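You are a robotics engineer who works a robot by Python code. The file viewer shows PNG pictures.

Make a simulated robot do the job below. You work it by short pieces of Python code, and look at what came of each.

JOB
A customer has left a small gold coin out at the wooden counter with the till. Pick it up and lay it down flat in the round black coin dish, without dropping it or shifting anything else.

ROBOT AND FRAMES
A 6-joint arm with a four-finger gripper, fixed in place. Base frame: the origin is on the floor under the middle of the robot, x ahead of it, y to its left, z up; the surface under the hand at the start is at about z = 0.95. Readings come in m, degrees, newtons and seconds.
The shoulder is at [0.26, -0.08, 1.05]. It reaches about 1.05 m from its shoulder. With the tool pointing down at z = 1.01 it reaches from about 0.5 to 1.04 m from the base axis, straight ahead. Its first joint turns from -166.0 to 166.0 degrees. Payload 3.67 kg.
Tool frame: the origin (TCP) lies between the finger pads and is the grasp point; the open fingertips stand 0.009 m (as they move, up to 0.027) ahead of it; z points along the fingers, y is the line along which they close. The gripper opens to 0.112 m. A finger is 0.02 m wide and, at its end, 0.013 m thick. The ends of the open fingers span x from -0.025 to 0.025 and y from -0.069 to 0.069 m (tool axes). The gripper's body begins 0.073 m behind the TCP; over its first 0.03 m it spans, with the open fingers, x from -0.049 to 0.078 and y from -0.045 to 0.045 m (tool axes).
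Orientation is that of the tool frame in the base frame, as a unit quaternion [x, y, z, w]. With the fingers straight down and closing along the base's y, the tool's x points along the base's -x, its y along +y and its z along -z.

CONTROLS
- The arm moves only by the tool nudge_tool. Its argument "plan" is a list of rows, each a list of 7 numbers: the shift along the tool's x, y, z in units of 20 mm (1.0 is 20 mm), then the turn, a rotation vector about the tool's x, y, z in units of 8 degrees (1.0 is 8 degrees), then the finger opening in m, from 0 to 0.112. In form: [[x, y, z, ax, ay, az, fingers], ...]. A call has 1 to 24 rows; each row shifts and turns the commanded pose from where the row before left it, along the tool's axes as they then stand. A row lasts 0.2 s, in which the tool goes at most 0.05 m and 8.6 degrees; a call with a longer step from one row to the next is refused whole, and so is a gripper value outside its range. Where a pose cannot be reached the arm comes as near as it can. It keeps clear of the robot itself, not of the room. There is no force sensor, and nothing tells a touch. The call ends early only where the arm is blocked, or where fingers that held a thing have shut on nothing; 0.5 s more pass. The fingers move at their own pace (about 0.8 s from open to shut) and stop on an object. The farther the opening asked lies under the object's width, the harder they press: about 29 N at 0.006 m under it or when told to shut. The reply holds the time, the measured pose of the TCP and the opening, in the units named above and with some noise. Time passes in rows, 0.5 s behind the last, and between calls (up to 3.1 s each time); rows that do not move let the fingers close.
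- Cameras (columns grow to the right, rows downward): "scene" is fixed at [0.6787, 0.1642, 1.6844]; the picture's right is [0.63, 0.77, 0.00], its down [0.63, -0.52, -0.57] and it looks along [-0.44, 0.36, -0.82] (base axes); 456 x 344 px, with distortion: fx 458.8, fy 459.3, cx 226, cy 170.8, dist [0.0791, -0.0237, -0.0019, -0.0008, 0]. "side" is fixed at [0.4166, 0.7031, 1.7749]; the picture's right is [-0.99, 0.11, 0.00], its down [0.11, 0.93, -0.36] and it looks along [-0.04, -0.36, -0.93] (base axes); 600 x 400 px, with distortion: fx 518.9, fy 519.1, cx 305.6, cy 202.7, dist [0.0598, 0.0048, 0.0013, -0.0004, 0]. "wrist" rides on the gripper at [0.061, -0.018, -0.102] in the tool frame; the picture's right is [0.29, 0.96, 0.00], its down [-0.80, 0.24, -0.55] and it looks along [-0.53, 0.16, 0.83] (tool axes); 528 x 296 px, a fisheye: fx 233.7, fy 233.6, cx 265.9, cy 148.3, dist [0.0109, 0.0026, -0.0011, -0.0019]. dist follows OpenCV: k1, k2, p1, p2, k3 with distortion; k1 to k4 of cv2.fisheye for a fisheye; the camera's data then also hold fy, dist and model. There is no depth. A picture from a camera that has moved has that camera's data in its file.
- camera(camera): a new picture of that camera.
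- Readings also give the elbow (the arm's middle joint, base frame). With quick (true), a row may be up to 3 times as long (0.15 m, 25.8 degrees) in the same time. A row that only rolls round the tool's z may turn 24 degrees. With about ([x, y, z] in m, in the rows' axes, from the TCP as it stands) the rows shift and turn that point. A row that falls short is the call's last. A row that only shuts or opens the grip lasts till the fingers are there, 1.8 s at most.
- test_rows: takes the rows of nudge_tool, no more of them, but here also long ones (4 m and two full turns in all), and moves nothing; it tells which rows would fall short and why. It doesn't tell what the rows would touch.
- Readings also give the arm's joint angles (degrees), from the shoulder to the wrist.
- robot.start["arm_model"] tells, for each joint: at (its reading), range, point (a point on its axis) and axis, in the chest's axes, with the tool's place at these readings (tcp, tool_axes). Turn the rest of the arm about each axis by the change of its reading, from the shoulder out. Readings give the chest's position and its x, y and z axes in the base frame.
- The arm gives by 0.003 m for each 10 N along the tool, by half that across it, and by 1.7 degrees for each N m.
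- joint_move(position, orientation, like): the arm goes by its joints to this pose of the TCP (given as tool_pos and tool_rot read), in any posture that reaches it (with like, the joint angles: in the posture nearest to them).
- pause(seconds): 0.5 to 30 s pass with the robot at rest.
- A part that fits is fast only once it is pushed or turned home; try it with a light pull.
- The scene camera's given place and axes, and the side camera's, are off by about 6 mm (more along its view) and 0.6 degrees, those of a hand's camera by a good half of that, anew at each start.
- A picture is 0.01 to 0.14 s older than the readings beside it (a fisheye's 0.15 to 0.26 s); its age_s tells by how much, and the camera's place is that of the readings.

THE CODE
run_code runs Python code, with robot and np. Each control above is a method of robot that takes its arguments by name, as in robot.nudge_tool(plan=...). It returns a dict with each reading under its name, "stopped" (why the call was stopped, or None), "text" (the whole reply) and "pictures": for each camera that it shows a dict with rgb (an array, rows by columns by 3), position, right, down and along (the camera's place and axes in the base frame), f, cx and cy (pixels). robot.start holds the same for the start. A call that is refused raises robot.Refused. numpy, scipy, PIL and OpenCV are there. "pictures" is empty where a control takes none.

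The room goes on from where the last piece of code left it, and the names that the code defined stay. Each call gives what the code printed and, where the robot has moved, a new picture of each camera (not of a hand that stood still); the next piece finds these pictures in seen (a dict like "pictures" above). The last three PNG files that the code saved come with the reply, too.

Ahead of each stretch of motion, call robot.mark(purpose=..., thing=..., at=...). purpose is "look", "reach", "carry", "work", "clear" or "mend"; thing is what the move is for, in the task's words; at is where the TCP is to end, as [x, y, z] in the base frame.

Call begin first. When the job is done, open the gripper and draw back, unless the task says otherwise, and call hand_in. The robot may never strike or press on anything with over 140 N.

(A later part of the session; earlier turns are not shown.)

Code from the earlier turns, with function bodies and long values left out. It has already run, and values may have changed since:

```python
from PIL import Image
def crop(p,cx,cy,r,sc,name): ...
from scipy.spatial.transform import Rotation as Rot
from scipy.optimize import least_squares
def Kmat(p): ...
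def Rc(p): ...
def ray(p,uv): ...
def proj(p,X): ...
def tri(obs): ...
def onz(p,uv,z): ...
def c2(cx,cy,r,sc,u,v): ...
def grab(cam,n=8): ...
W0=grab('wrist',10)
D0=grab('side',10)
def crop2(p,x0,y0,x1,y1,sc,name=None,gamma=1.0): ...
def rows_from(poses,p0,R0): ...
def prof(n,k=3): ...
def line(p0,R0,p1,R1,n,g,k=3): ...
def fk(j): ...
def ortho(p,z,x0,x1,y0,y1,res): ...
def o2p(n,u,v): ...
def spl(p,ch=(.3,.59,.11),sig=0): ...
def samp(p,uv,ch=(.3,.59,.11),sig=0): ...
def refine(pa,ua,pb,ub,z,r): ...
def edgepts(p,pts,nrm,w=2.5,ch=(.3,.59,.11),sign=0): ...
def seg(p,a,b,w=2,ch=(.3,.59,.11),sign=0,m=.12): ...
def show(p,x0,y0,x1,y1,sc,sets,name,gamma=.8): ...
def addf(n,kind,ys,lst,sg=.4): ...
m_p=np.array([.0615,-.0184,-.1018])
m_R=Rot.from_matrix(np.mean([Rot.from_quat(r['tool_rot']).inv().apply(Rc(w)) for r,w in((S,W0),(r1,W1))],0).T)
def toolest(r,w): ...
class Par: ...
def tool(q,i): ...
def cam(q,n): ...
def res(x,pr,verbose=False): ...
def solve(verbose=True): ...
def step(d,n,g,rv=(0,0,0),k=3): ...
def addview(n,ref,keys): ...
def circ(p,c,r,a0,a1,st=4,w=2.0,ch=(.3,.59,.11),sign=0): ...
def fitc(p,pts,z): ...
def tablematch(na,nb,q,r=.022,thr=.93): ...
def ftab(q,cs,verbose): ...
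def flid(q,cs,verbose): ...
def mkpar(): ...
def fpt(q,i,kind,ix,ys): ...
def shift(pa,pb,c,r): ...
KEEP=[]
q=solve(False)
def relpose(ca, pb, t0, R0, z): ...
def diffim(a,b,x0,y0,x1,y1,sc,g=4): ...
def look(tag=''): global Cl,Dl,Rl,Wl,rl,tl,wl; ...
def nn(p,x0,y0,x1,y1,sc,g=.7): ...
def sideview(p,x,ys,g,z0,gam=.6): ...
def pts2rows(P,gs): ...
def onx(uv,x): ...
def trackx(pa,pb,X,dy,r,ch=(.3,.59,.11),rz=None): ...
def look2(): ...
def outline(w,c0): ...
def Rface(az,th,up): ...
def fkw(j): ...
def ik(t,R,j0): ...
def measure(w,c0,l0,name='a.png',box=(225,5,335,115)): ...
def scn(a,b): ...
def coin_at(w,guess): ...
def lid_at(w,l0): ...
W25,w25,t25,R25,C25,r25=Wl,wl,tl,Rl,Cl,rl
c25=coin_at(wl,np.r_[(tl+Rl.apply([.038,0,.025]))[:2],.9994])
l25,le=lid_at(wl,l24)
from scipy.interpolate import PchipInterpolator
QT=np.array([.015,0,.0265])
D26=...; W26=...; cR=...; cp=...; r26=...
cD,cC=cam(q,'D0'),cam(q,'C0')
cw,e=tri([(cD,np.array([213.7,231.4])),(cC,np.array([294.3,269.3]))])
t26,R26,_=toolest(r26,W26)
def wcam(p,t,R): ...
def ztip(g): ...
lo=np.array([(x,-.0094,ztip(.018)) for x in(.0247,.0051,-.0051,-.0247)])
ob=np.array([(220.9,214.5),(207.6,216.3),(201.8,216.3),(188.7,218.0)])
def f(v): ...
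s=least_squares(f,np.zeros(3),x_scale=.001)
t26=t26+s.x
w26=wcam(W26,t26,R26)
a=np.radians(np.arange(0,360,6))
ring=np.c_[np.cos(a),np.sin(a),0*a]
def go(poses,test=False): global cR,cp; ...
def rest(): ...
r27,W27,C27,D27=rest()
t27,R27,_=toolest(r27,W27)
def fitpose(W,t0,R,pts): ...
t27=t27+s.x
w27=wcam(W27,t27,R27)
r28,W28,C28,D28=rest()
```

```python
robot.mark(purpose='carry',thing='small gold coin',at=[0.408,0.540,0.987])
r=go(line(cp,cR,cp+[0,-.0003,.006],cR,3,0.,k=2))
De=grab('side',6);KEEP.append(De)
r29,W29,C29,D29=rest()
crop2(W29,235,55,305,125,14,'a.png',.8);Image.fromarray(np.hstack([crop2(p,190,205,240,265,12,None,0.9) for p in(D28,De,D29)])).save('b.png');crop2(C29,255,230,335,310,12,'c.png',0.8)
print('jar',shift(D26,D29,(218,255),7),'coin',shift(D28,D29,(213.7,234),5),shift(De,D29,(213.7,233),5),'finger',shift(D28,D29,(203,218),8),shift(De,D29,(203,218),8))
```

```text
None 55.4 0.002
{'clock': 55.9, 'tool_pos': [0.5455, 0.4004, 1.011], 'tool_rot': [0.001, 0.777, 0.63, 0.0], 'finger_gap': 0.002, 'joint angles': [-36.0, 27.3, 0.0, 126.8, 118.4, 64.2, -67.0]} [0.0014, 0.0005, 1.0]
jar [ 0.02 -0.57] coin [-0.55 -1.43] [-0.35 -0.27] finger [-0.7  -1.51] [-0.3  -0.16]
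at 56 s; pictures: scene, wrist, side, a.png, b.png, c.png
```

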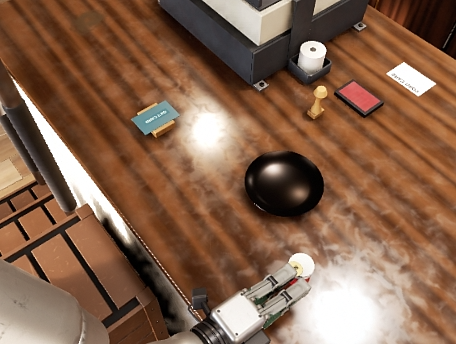

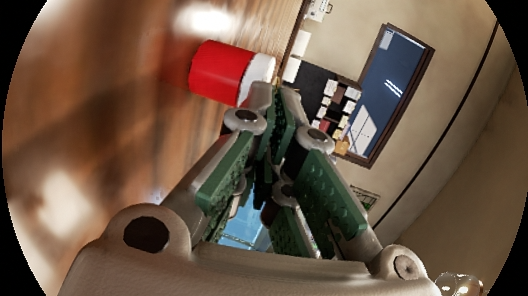

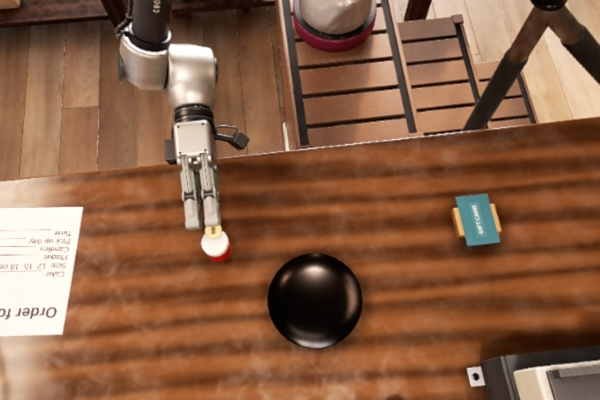

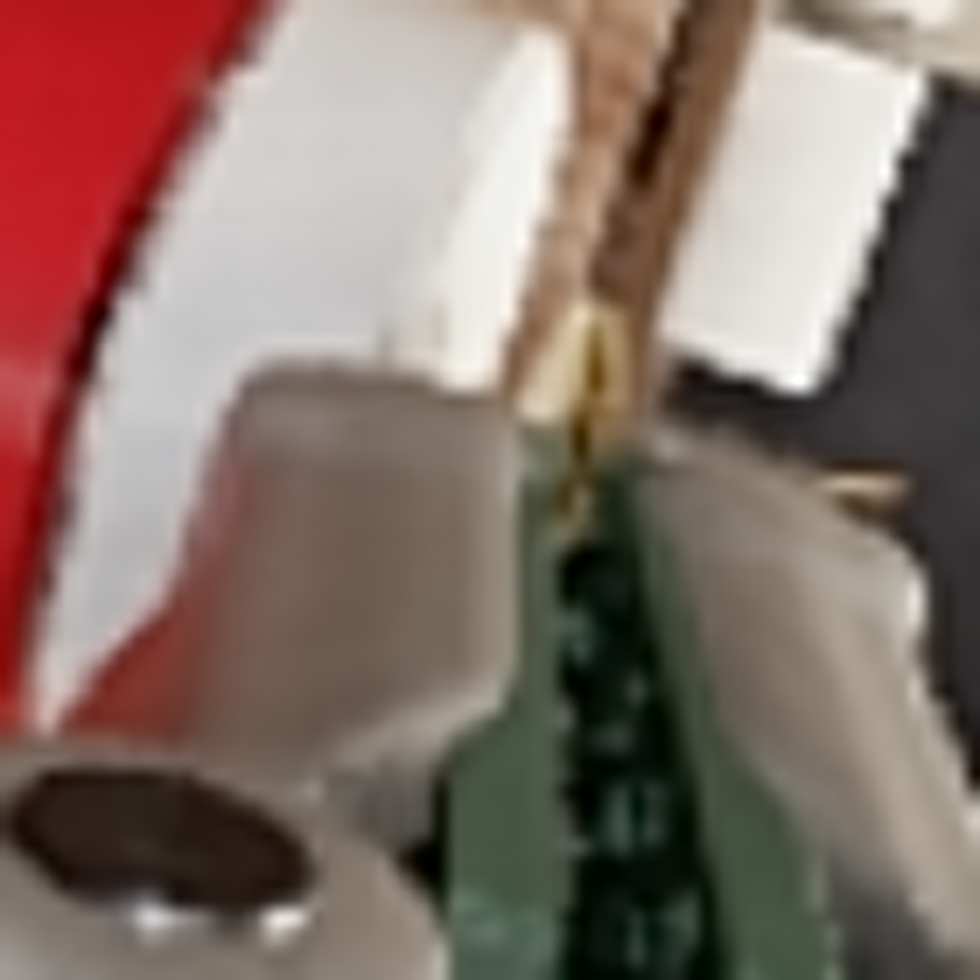

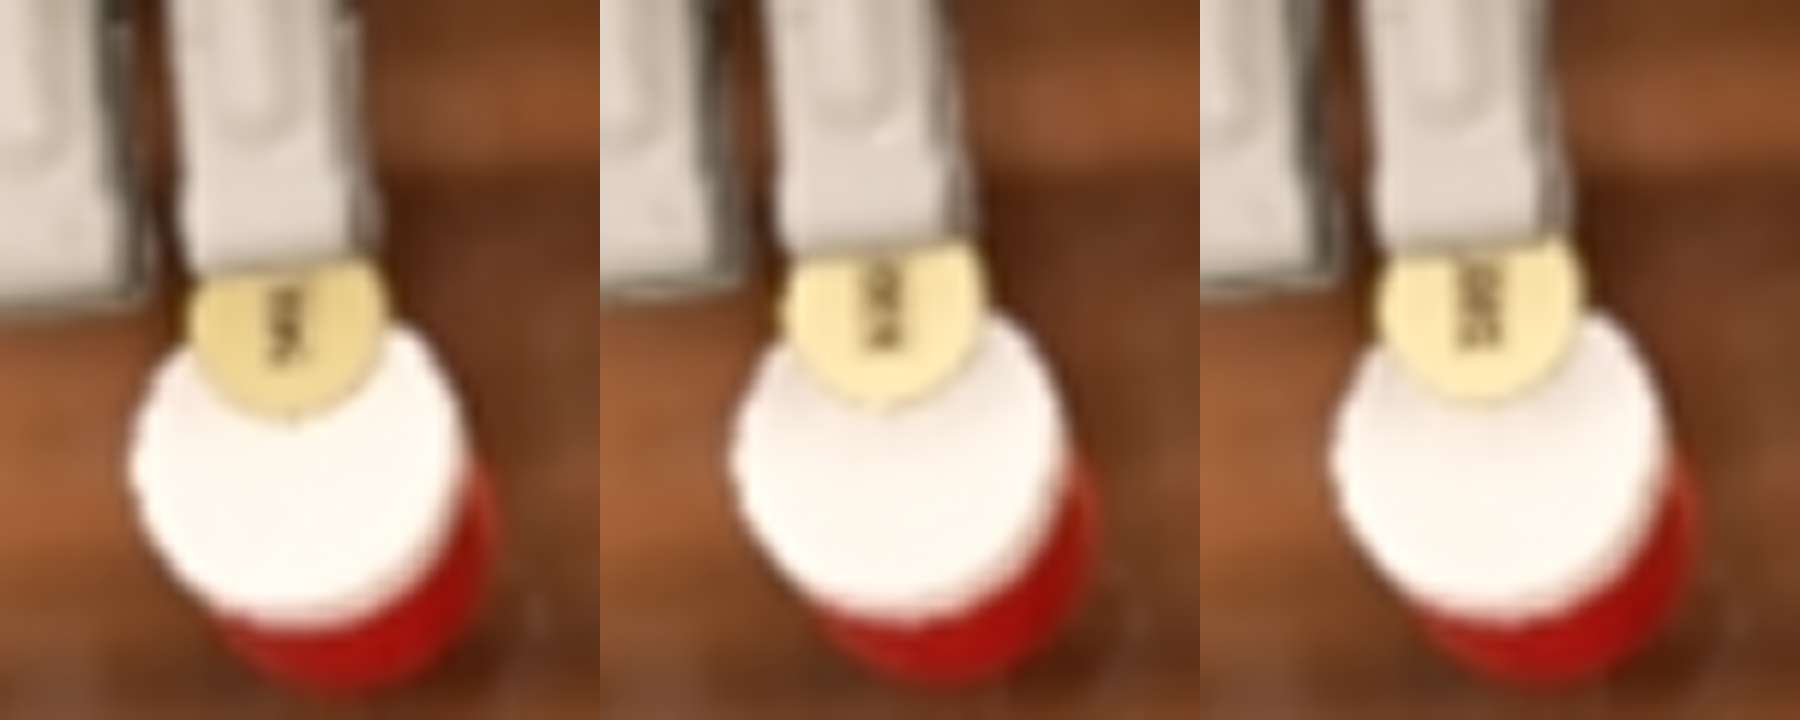

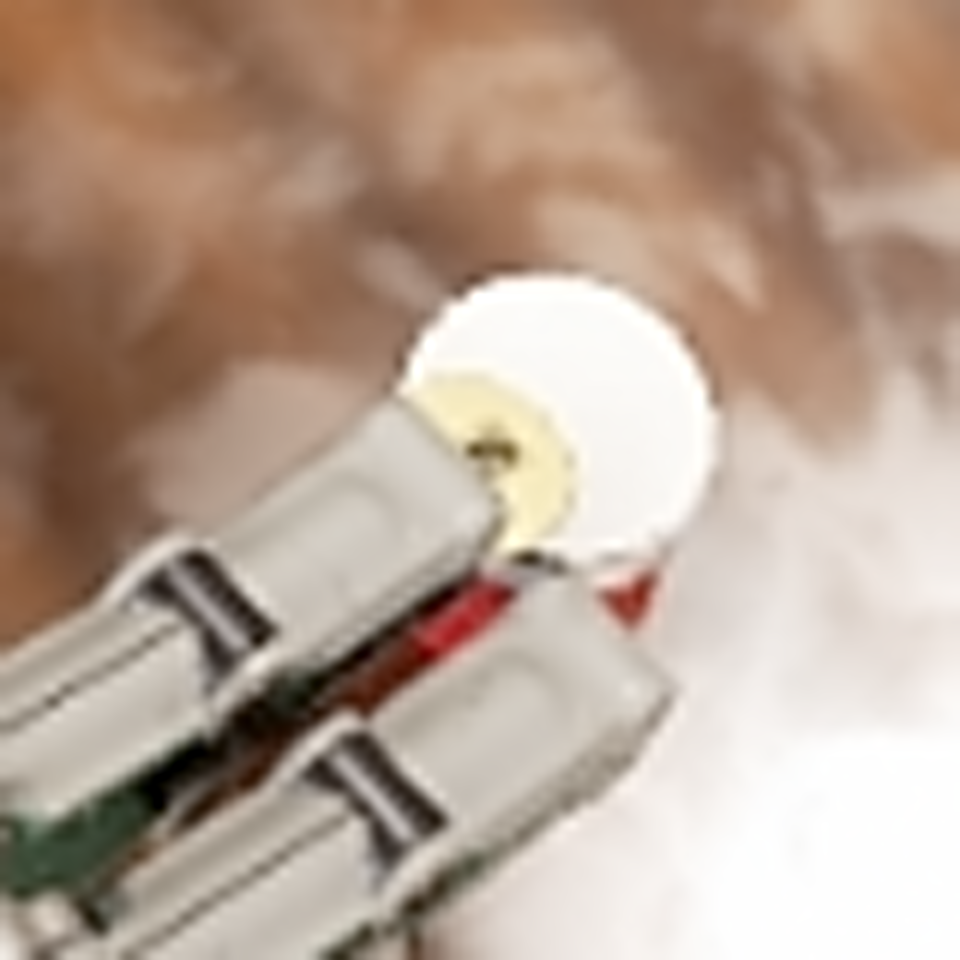

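```python
zt=.951
def refl(p,uv): X=onz(p,np.array(uv,float),zt);d=ray(p,uv)*[1,1,-1];return X,d
def meet(L):
    A=sum(np.eye(3)-np.outer(d,d) for X,d in L);b=sum((np.eye(3)-np.outer(d,d))@X for X,d in L);P_=np.linalg.solve(A,b);return P_,[np.linalg.norm(np.cross(P_-X,d)) for X,d in L]
w0=cam(q,'W0');w1=cam(q,'W1')
for n,p,uv in(('C a',cC,(207,131)),('C b',cC,(340,313)),('W0',w0,(338,56)),('W1',w1,(257,100))): print(n,refl(p,uv))
L2=meet([refl(cC,(340,313)),refl(w0,(338,56))]);print(L2)
for p,uv,ld in((cC,(275,169),refl(cC,(340,313))[1]),(cC,(298,192),refl(cC,(207,131))[1]),(w0,(320,153),refl(cC,(207,131))[1]),(cD,(314,270),refl(cC,(340,313))[1]),(cC,(251,182),refl(cC,(340,313))[1])):
    X=onz(p,np.array(uv,float),.957);n=ld-ray(p,uv);n/=n[2];print(((X-q['dish'][:3])[:2]*1000).round(0),n[:2].round(3))
Image.fromarray(np.hstack([crop2(C29,235,140,335,230,7,None,.4),crop2(W0,278,88,378,178,7,None,.4)])).save('a.png')
crop2(W25,330,135,450,245,9,'b.png',.4)
AZ,TH=115,42
Rd=Rface(AZ,TH,1);fw=np.array([np.cos(np.radians(AZ)),np.sin(np.radians(AZ)),0]);sx=Rd.apply([1,0,0])
EDGE=np.array([.0147,-.0009,.0436])
E1=np.r_[q['dish'][:2],.968]+fw*.013+sx*.009;E0=cp+cR.apply(EDGE)
mid=lambda s,z:np.r_[(E0+(E1-E0)*s)[:2],z]
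Es=PchipInterpolator([0,1,3,5,9,13,15,17],np.array([E0,mid(0,E0[2]+.005),mid(.02,1.028),mid(.15,1.038),mid(.6,1.028),mid(.95,.996),mid(1,.978),E1]))(np.arange(1,18))
rv=(cR.inv()*Rd).as_rotvec();poses=[]
for E,s_ in zip(Es,np.r_[0,0,prof(12),1,1,1]):
    R=cR*Rot.from_rotvec(rv*s_);poses.append((E-R.apply(EDGE),R,0.))
dense=np.array([(x,y,z) for x in np.linspace(-.055,.085,8) for y in(-.047,0) for z in np.linspace(-.073,-.3,12)]+[(x,-.015,z) for x in np.linspace(-.026,.026,5) for z in(.026,0)]+[(x,-.026,-.022) for x in(-.028,0,.028)])
for t,R,g in poses:
    b=t+R.apply(dense);print(t.round(3),'jar',(np.hypot(np.maximum(0,np.linalg.norm(b[:,:2]-l25[:2],axis=1)-.021),np.maximum(0,b[:,2]-.998)).min()*1000).round(0),'low',b[:,2].min().round(3))
print(go(poses,True))
```

```text
C a (array([0.18536647, 0.51900327, 0.951     ]), array([-0.5193155 ,  0.37224769,  0.76924838]))
C b (array([0.61894893, 0.45709136, 0.951     ]), array([-0.08229091,  0.37030072,  0.92525974]))
W0 (array([0.2571107 , 0.51379813, 0.951     ]), array([0.07706926, 0.33613836, 0.938654  ]))
W1 (array([0.52391361, 0.46874952, 0.951     ]), array([-0.07929467,  0.3660992 ,  0.92719131]))
(array([0.43136985, 1.27284069, 3.02796893]), [np.float64(0.014750515911468596), np.float64(0.014750515911468797)])
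[-36.  12.] [ 0.168 -0.043]
[30. 10.] [-0.132 -0.052]
[42.  4.] [-0.627 -0.008]
[ -5. -48.] [-0.021  0.322]
[-42. -45.] [ 0.175 -0.012]
[0.547 0.4   1.016] jar 4.0 low 0.985
[0.546 0.401 1.027] jar 9.0 low 0.996
[0.544 0.403 1.039] jar 20.0 low 1.009
[0.537 0.41  1.047] jar 28.0 low 1.02
[0.526 0.42  1.053] jar 32.0 low 1.029
[0.511 0.433 1.054] jar 33.0 low 1.03
[0.494 0.449 1.054] jar 33.0 low 1.029
[0.475 0.465 1.053] jar 42.0 low 1.027
[0.458 0.48  1.051] jar 46.0 low 1.024
[0.443 0.494 1.047] jar 51.0 low 1.02
[0.427 0.508 1.041] jar 49.0 low 1.013
[0.414 0.521 1.033] jar 48.0 low 1.005
[0.405 0.529 1.025] jar 49.0 low 0.997
[0.4   0.534 1.016] jar 47.0 low 0.988
[0.397 0.536 1.008] jar 45.0 low 0.979
[0.397 0.536 1.002] jar 41.0 low 0.973
[0.397 0.536 0.998] jar 37.0 low 0.969
every row is in reach
at 56 s; pictures: scene, wrist, side, a.png, b.png
```

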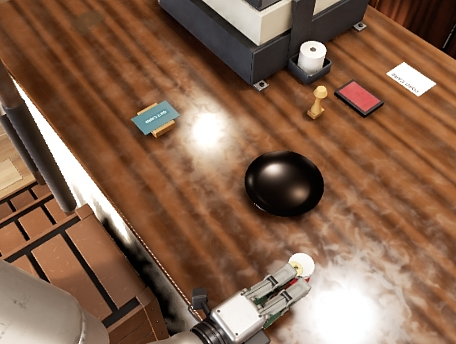

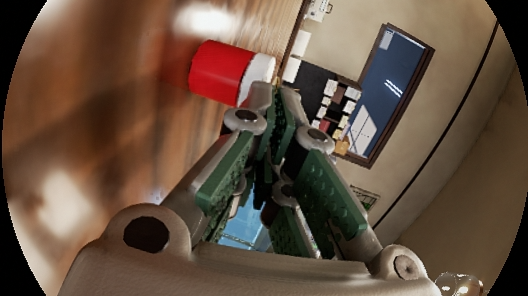

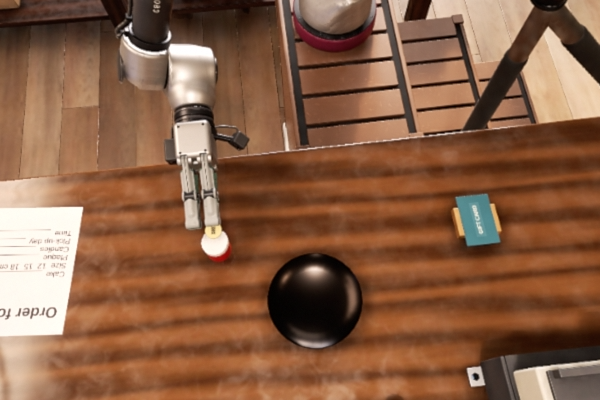

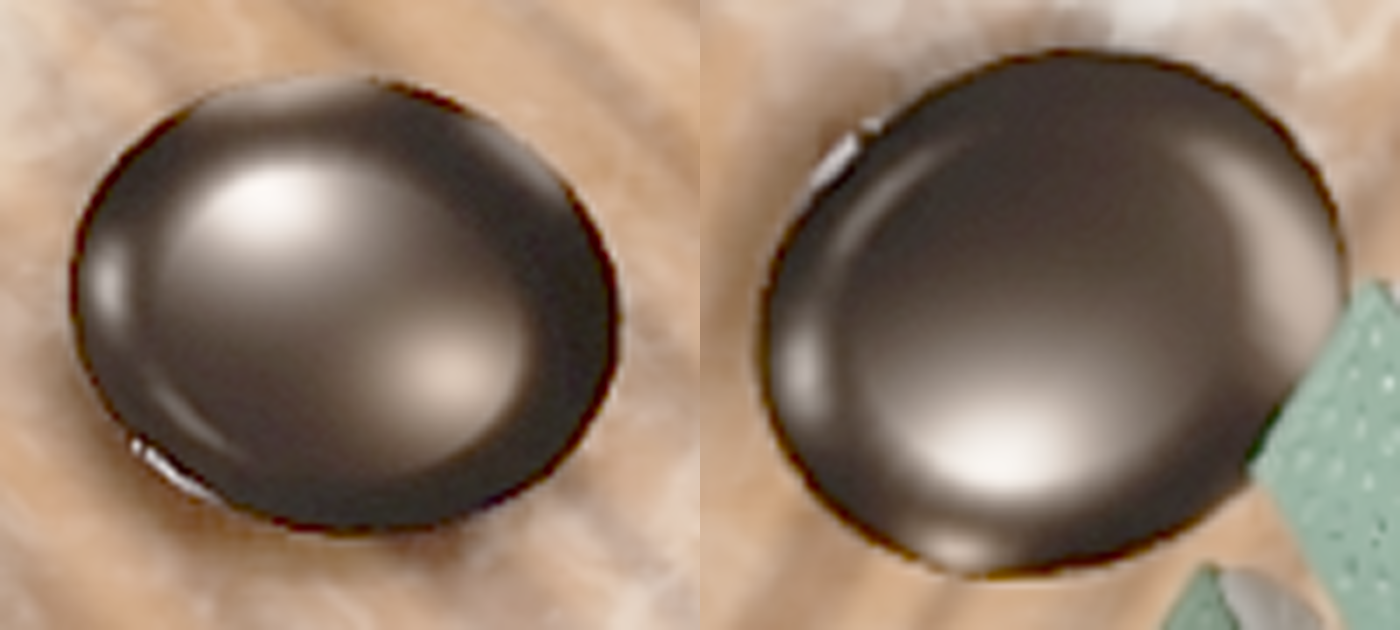

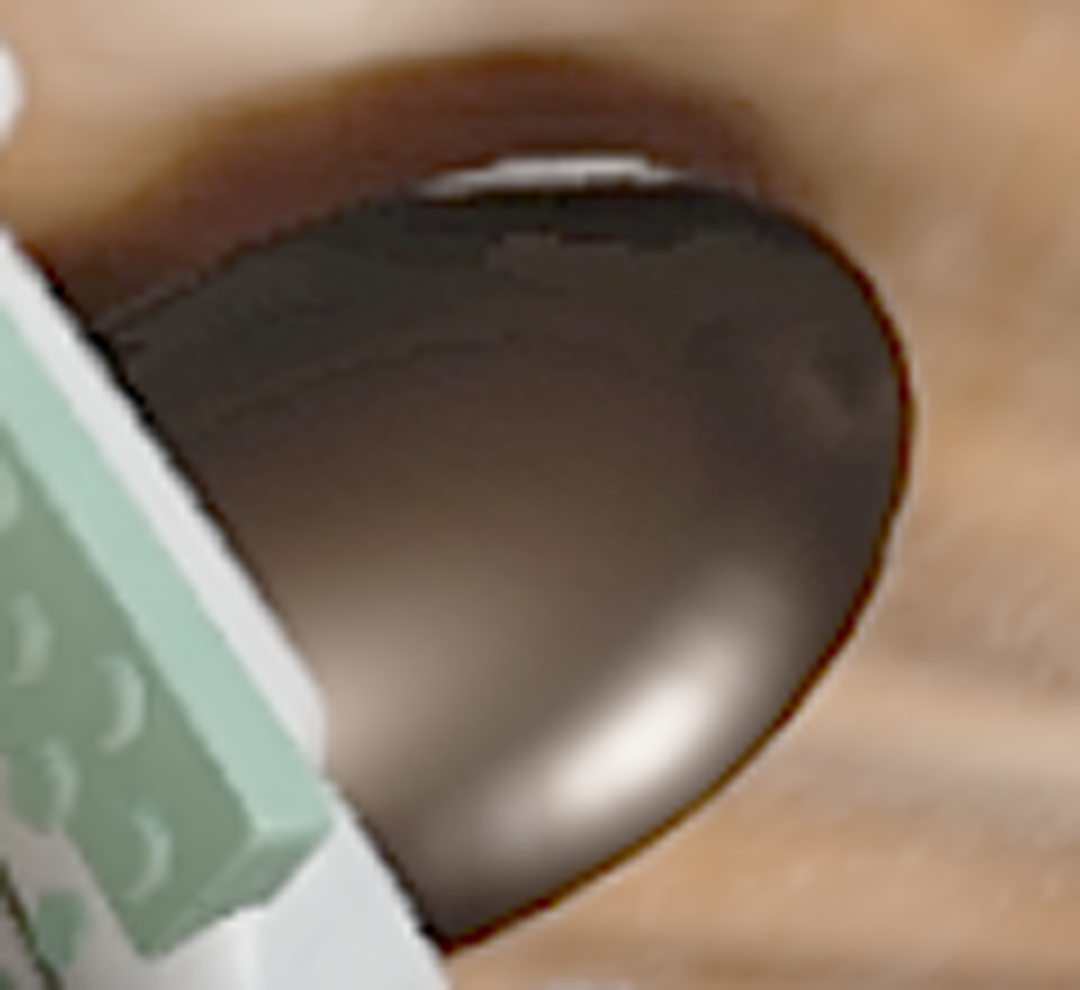

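```python
robot.mark(purpose='carry',thing='small gold coin',at=[0.397,0.536,0.985])
r=go(poses)
r30,W30,C30,D30=rest()
t30,R30,pp=toolest(r30,W30);print(pp,cp,'edge',t30+R30.apply(EDGE))
crop2(W30,130,0,380,190,5,'a.png',.45);crop2(D30,255,240,375,360,8,'b.png',0.5);crop2(C30,230,130,350,250,8,'c.png',0.5)
print('jar',shift(D26,D30,(218,255),7))
```

```text
None 59.5 0.002
{'clock': 60.0, 'tool_pos': [0.3969, 0.5347, 0.9977], 'tool_rot': [-0.198, 0.891, 0.398, -0.087], 'finger_gap': 0.002, 'joint angles': [-68.0, 26.2, 0.0, 102.7, 69.8, 35.4, -11.4]} [0.0012, 0.001, 1.0]
[[0.3969     0.5347     0.9977    ]
 [0.39821418 0.53465319 0.99864184]
 [0.39625757 0.53558398 0.99873076]] [0.39699745 0.53556829 0.99784292] edge [0.37040019 0.55768578 0.96855641]
jar [-0.34 -0.58]
at 60 s; pictures: scene, wrist, side, a.png, b.png, c.png
```

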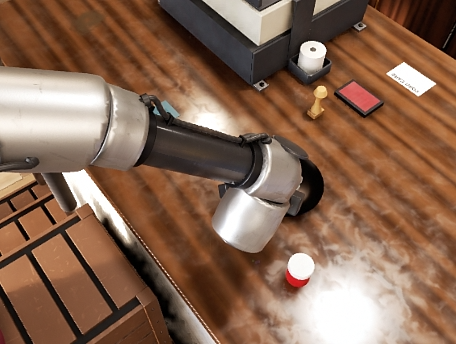

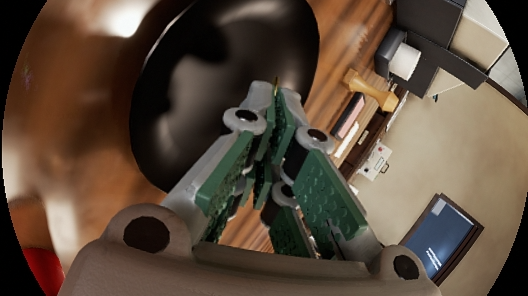

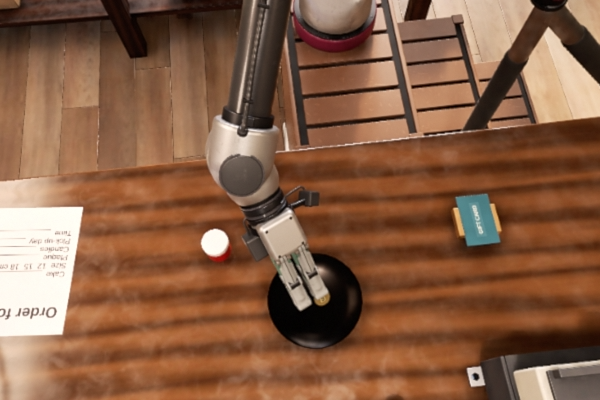

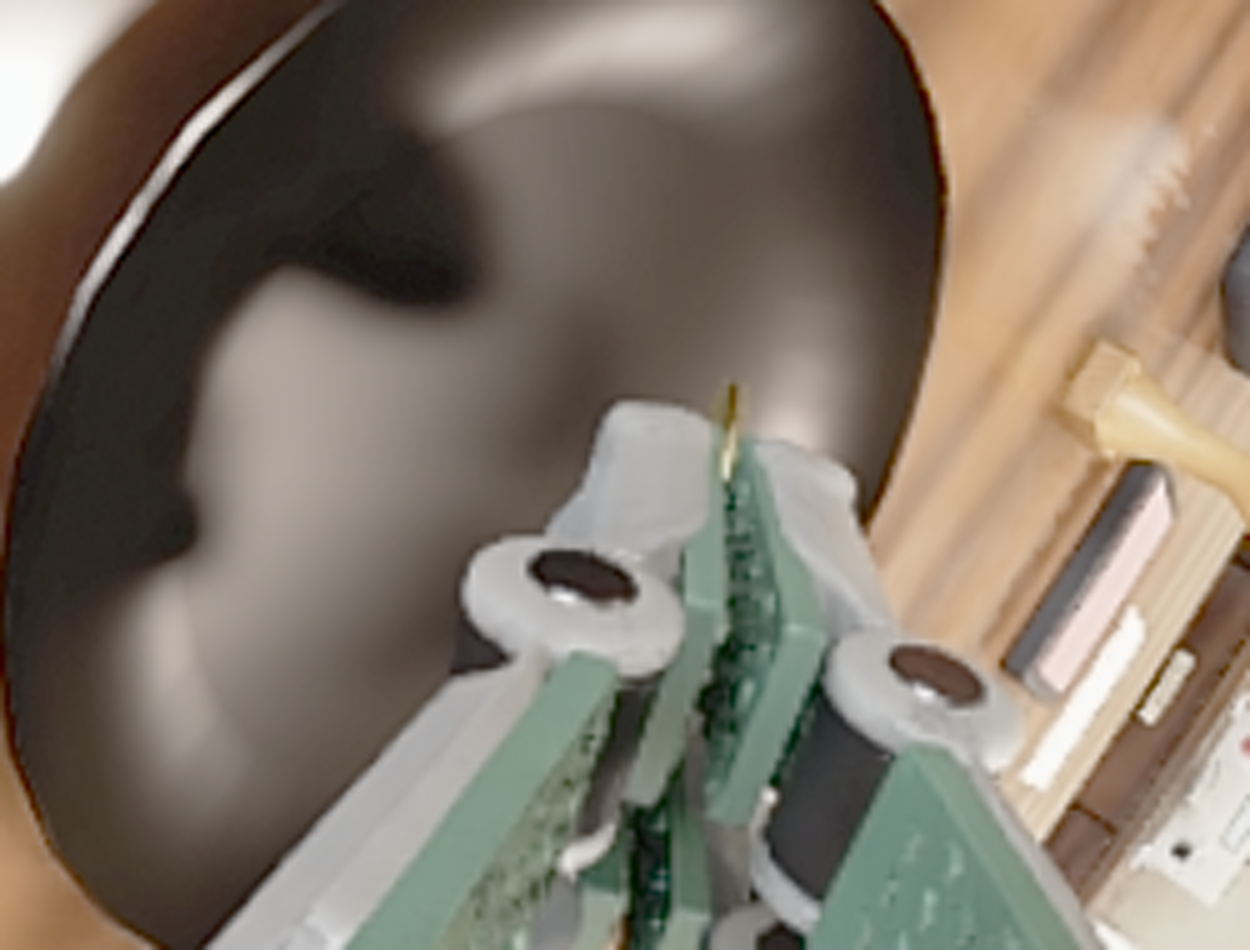

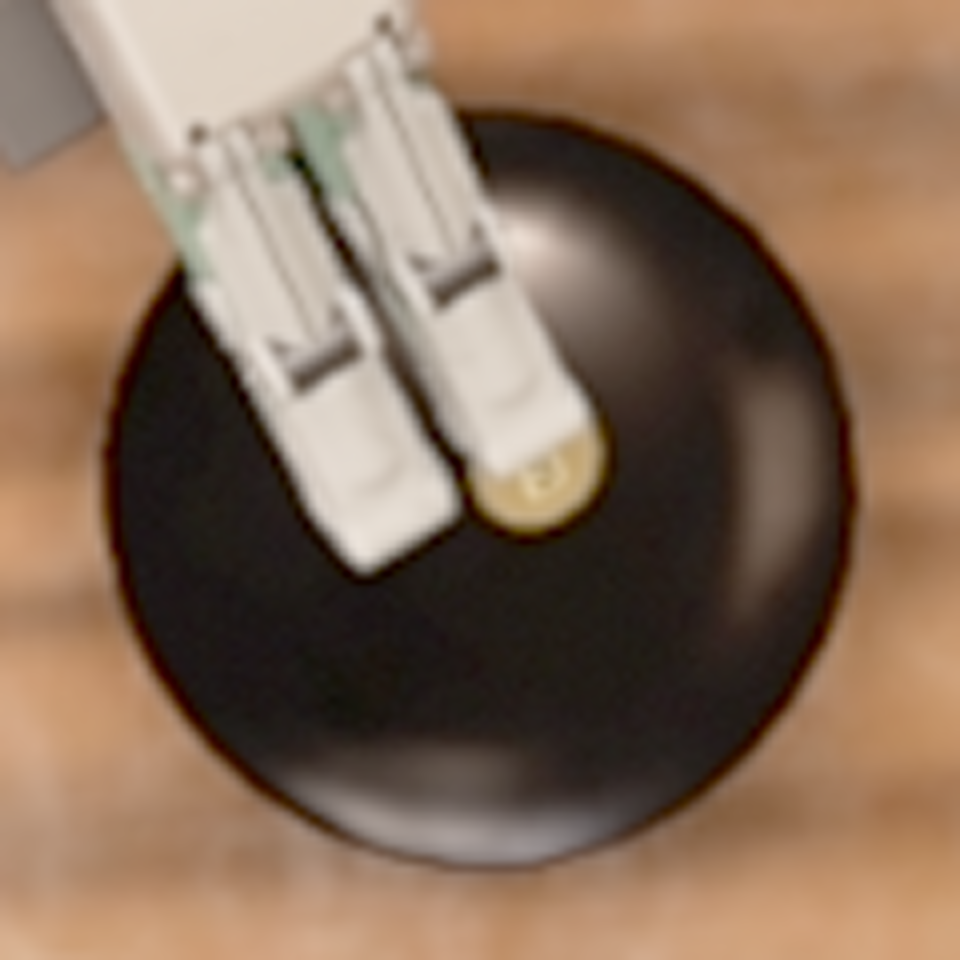

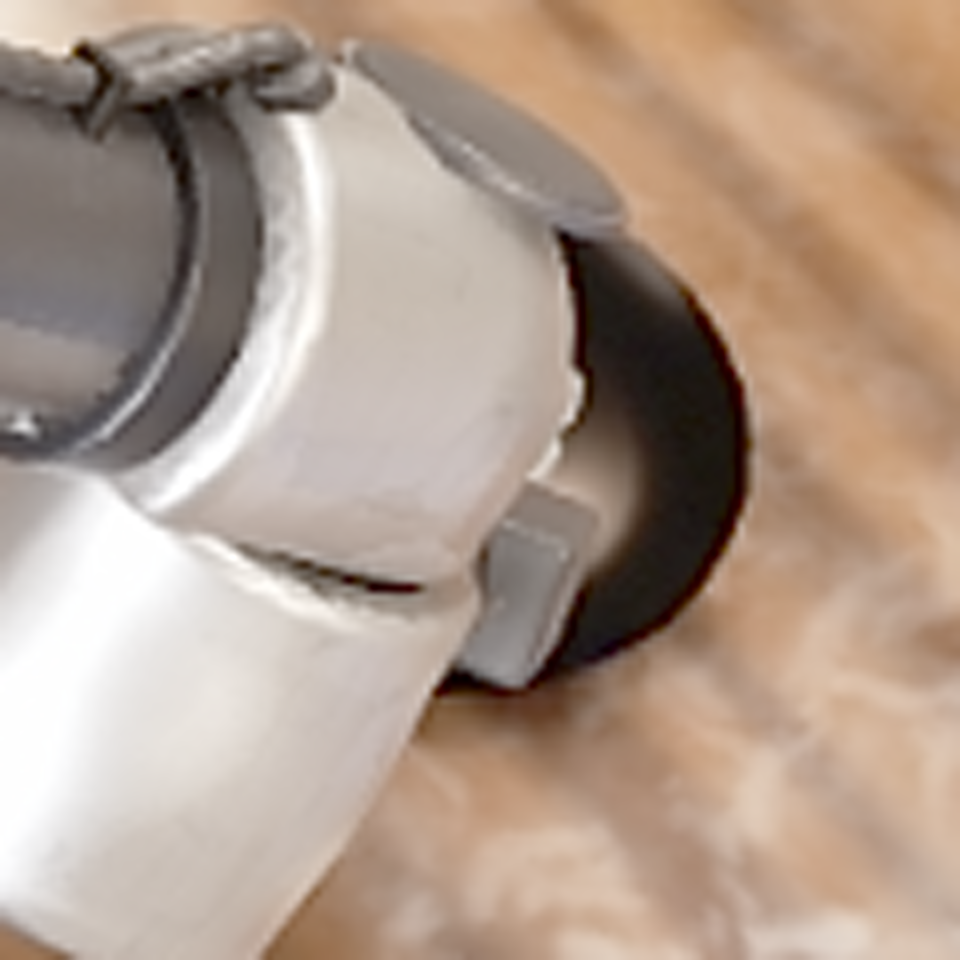

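```python
def chk(ref):
    global rl,Wl,Cl,Dl
    rl,Wl,Cl,Dl=rest();t,R,_=toolest(rl,Wl);print('edge',t+R.apply(EDGE),'cmd',cp+cR.apply(EDGE))
    print('pins',shift(ref,Wl,(246,115),7),shift(ref,Wl,(318,135),7),'dish',shift(D0,Dl,(350,330),10),shift(D0,Dl,(285,335),10))
    Image.fromarray(np.hstack([crop2(p,240,55,305,115,12,None,.5) for p in(ref,Wl)])).save('a.png')
    Image.fromarray(np.hstack([crop2(p,285,270,345,330,12,None,.7) for p in(D30,Dl)])).save('b.png')
go(line(cp,cR,cp+[0,0,-.012],cR,5,0.,k=2));chk(W30);W31,D31=Wl,Dl
```

```text
None 61.3 0.002
{'clock': 61.8, 'tool_pos': [0.3962, 0.5347, 0.9852], 'tool_rot': [-0.198, 0.891, 0.398, -0.087], 'finger_gap': 0.002, 'joint angles': [-67.7, 27.3, 0.0, 103.1, 71.8, 35.1, -14.0]} [0.0013, 0.001, 1.0]
edge [0.36966374 0.55749677 0.95627694] cmd [0.37023593 0.55817539 0.956     ]
pins [ 0.02 -0.04] [-0.01 -0.02] dish [ 0.03 -0.04] [0.54 0.16]
at 62 s; pictures: scene, wrist, side, a.png, b.png
```

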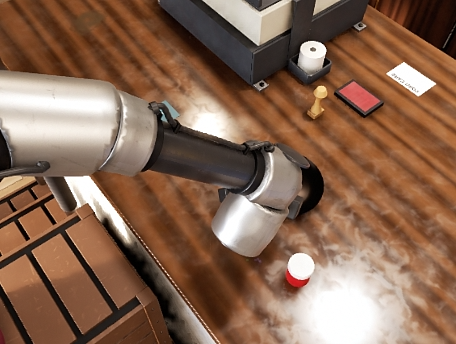

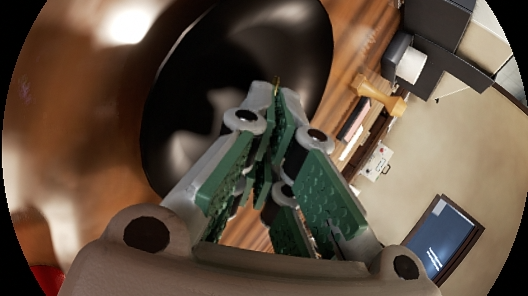

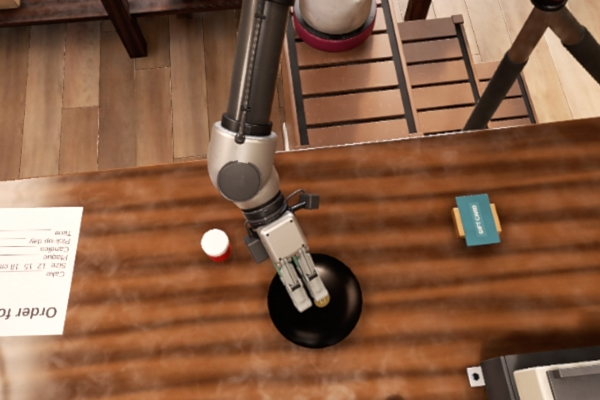

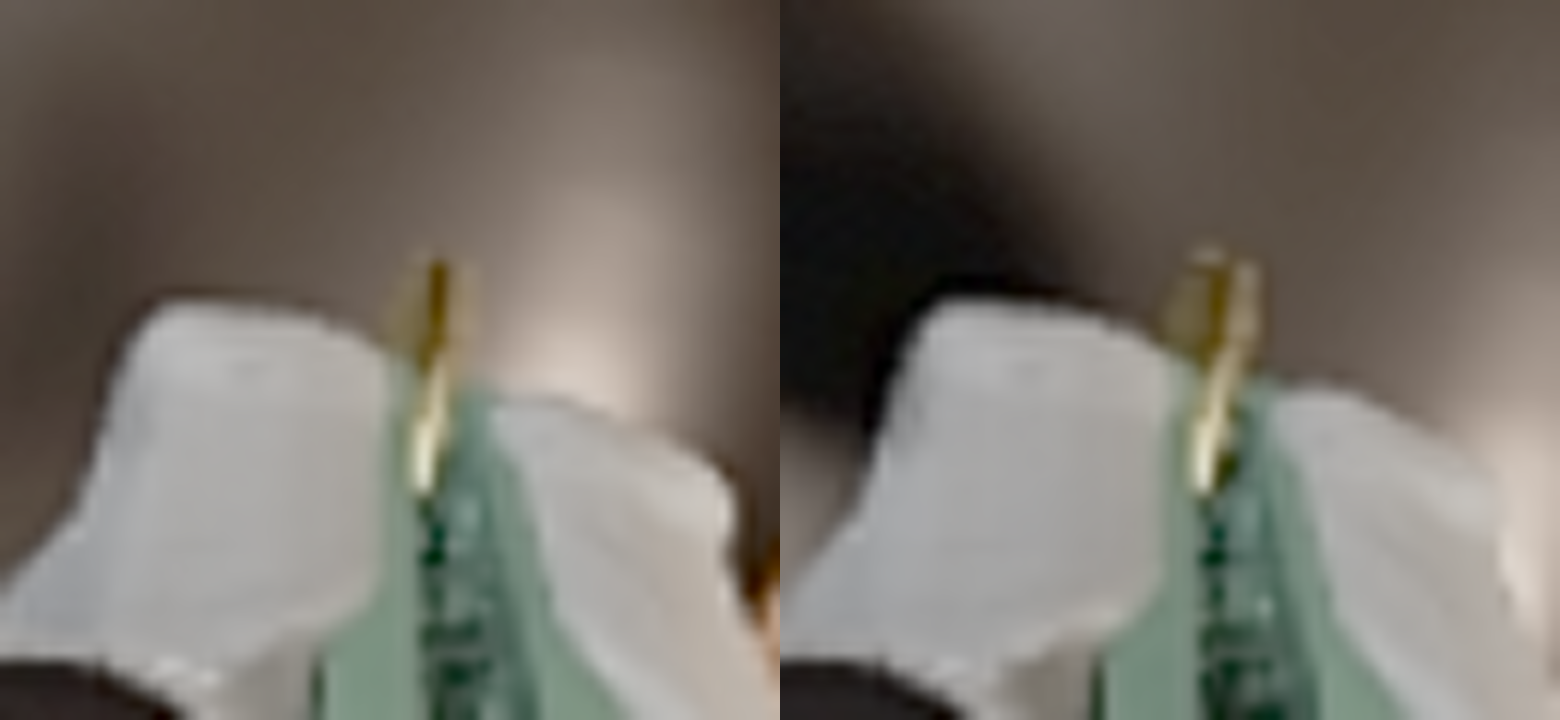

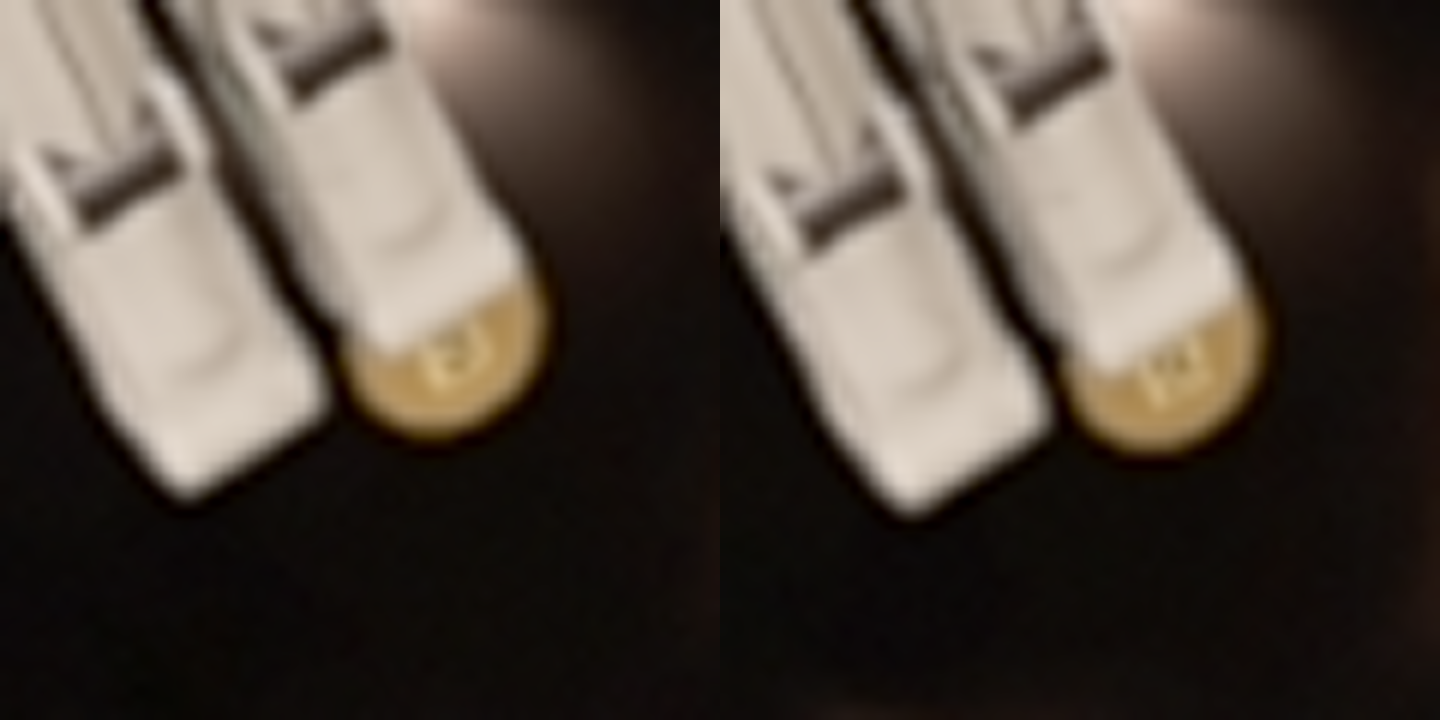

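```python
go(line(cp,cR,cp+[0,0,-.0025],cR,2,0.,k=1));chk(W31);W32,D32=Wl,Dl
Image.fromarray(diffim(W31,W32,225,55,345,160,8,4)).save('c.png')
print(shift(D31,D32,(303,305),6),shift(D31,D32,(324,305),4))
```

```text
None 62.6 0.002
{'clock': 63.1, 'tool_pos': [0.3973, 0.5357, 0.9832], 'tool_rot': [-0.198, 0.891, 0.4, -0.087], 'finger_gap': 0.002, 'joint angles': [-67.6, 27.5, 0.0, 103.2, 72.4, 35.1, -14.8]} [0.0012, 0.0009, 1.0]
edge [0.37021522 0.5578435  0.95449688] cmd [0.37023593 0.55817539 0.9535    ]
pins [-0.04 -0.02] [0.05 0.03] dish [ 0.06 -0.06] [0.52 0.14]
[-0.18 -0.06] [0.03 0.19]
at 63 s; pictures: scene, wrist, side, a.png, b.png, c.png
```

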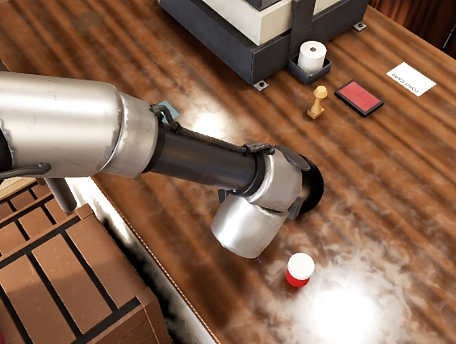

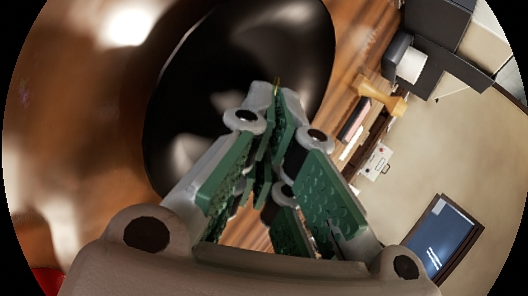

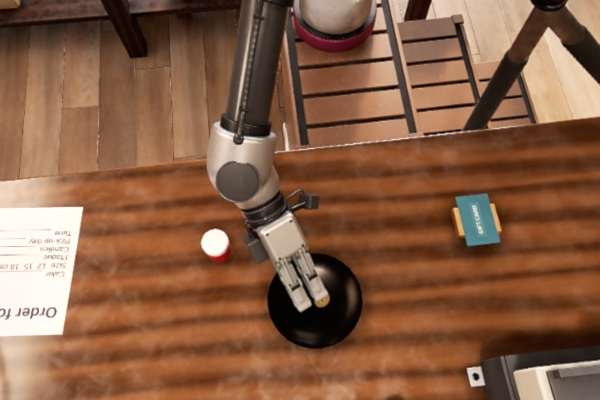

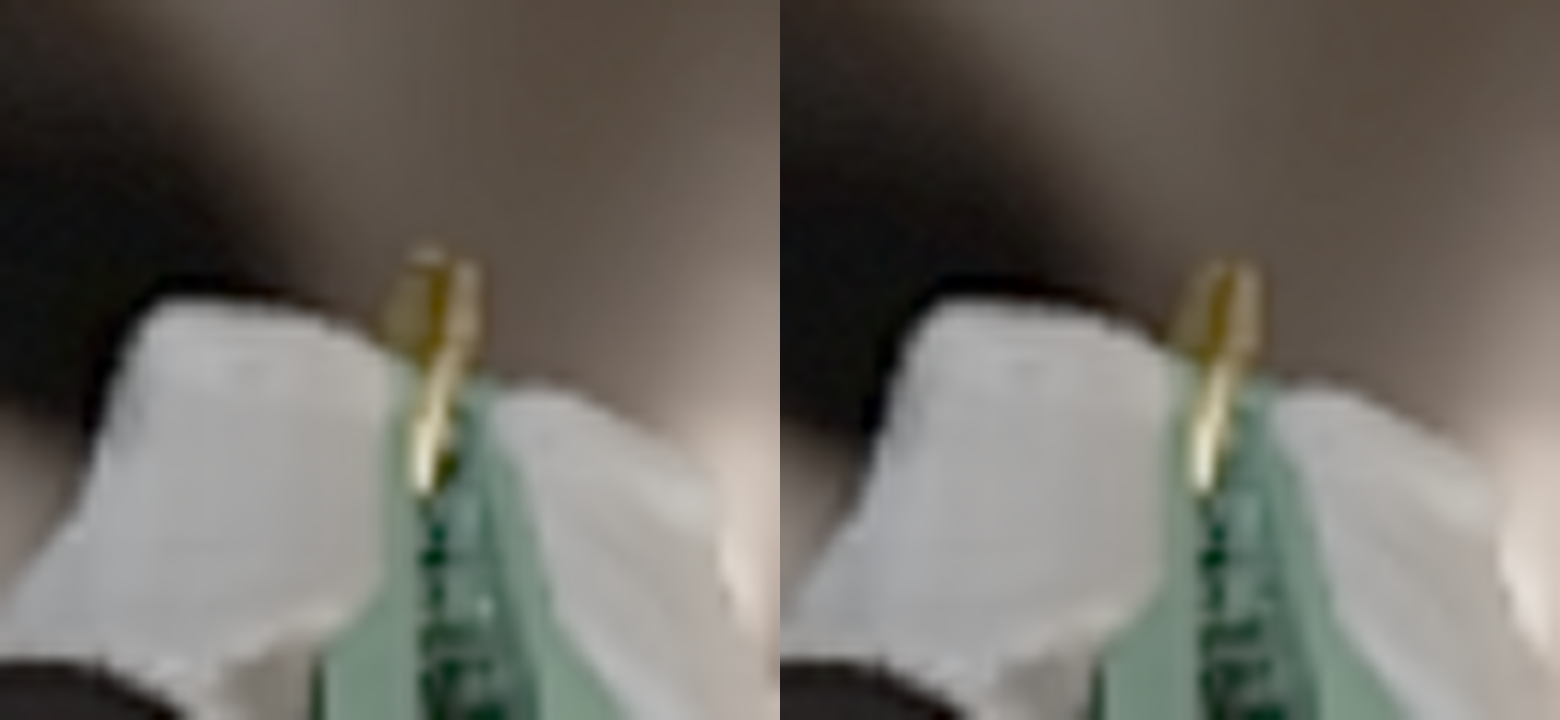

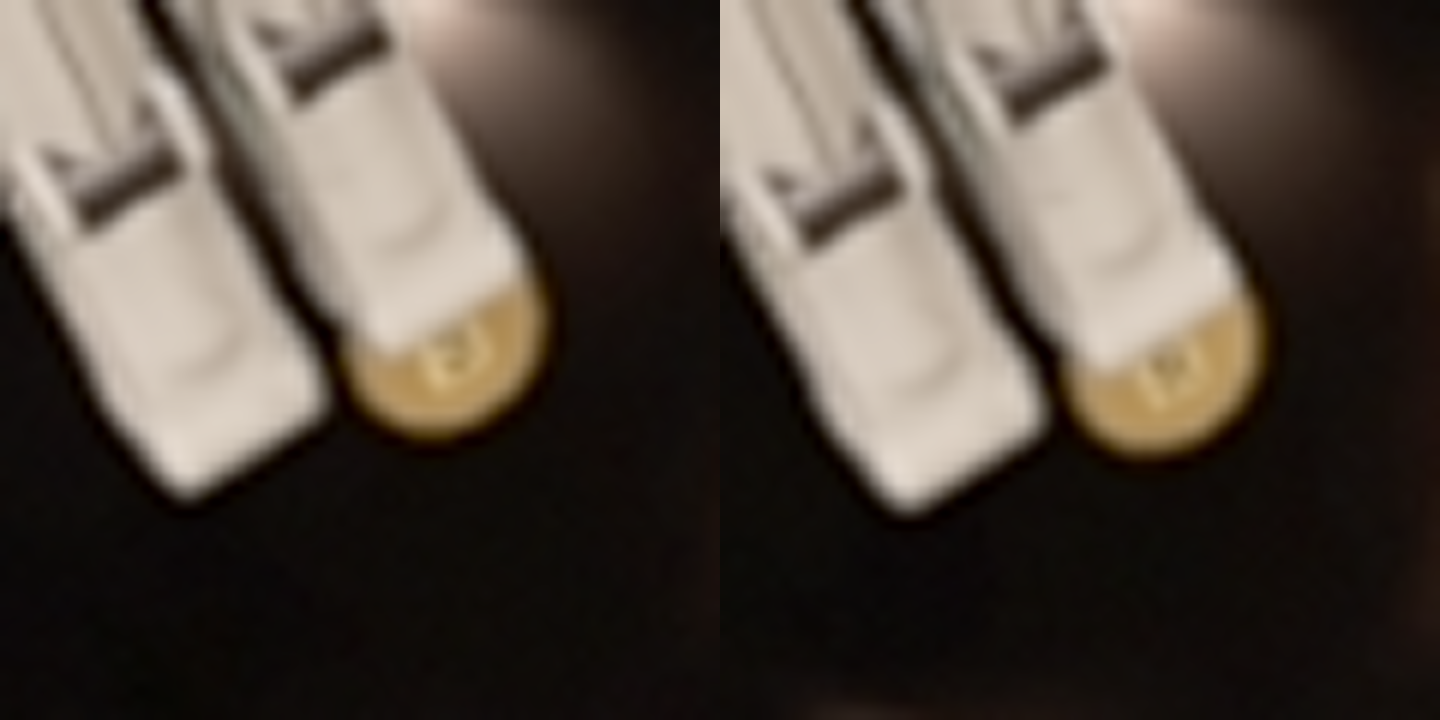

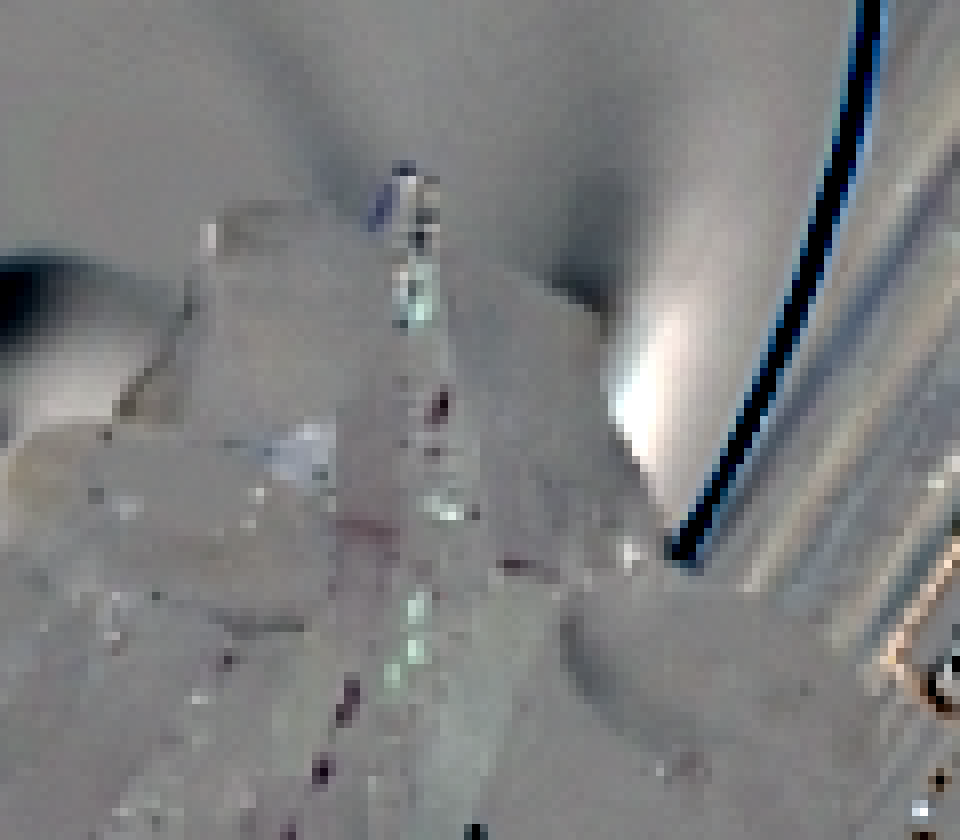

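```python
G=.0135
LT=np.array([.0147,-G/2,ztip(G)])
op=[(cp+[0,0,z],cR,G) for z in(.0007,.002,.0033)]
L0=op[-1][0]+cR.apply(LT);print('lower tip',L0)
def need(th): t=np.radians(th);return .0063*np.cos(t)-.0045*np.sin(t)+.006
rel=[]
for s_ in prof(8,2):
    th=TH+22*s_;R=Rface(AZ,th,1);L=L0-fw*.012*s_+[0,0,(need(th)-need(TH))+.0009*s_];rel.append((L-R.apply(LT),R,G))
print(go(op+rel,True))
robot.mark(purpose='clear',thing='small gold coin',at=[float(v) for v in rel[-1][0].round(4)])
go(op+rel)
rl,Wl,Cl,Dl=rest();W33,D33,C33=Wl,Dl,Cl
crop2(Wl,190,20,350,160,7,'a.png',.55);crop2(Dl,255,240,375,360,8,'b.png',0.6);print('dish',shift(D0,Dl,(350,330),10))
```

```text
lower tip [0.37739039 0.54283261 0.96417088]
every row is in reach
None 66.2 0.0139
{'clock': 66.7, 'tool_pos': [0.3972, 0.5337, 0.9886], 'tool_rot': [-0.212, 0.951, 0.219, -0.048], 'finger_gap': 0.0139, 'joint angles': [-77.4, 27.2, 0.0, 97.4, 26.0, 37.2, 34.0]} [0.0012, 0.0011, 1.0]
dish [ 0.02 -0.1 ]
at 67 s; pictures: scene, wrist, side, a.png, b.png
```

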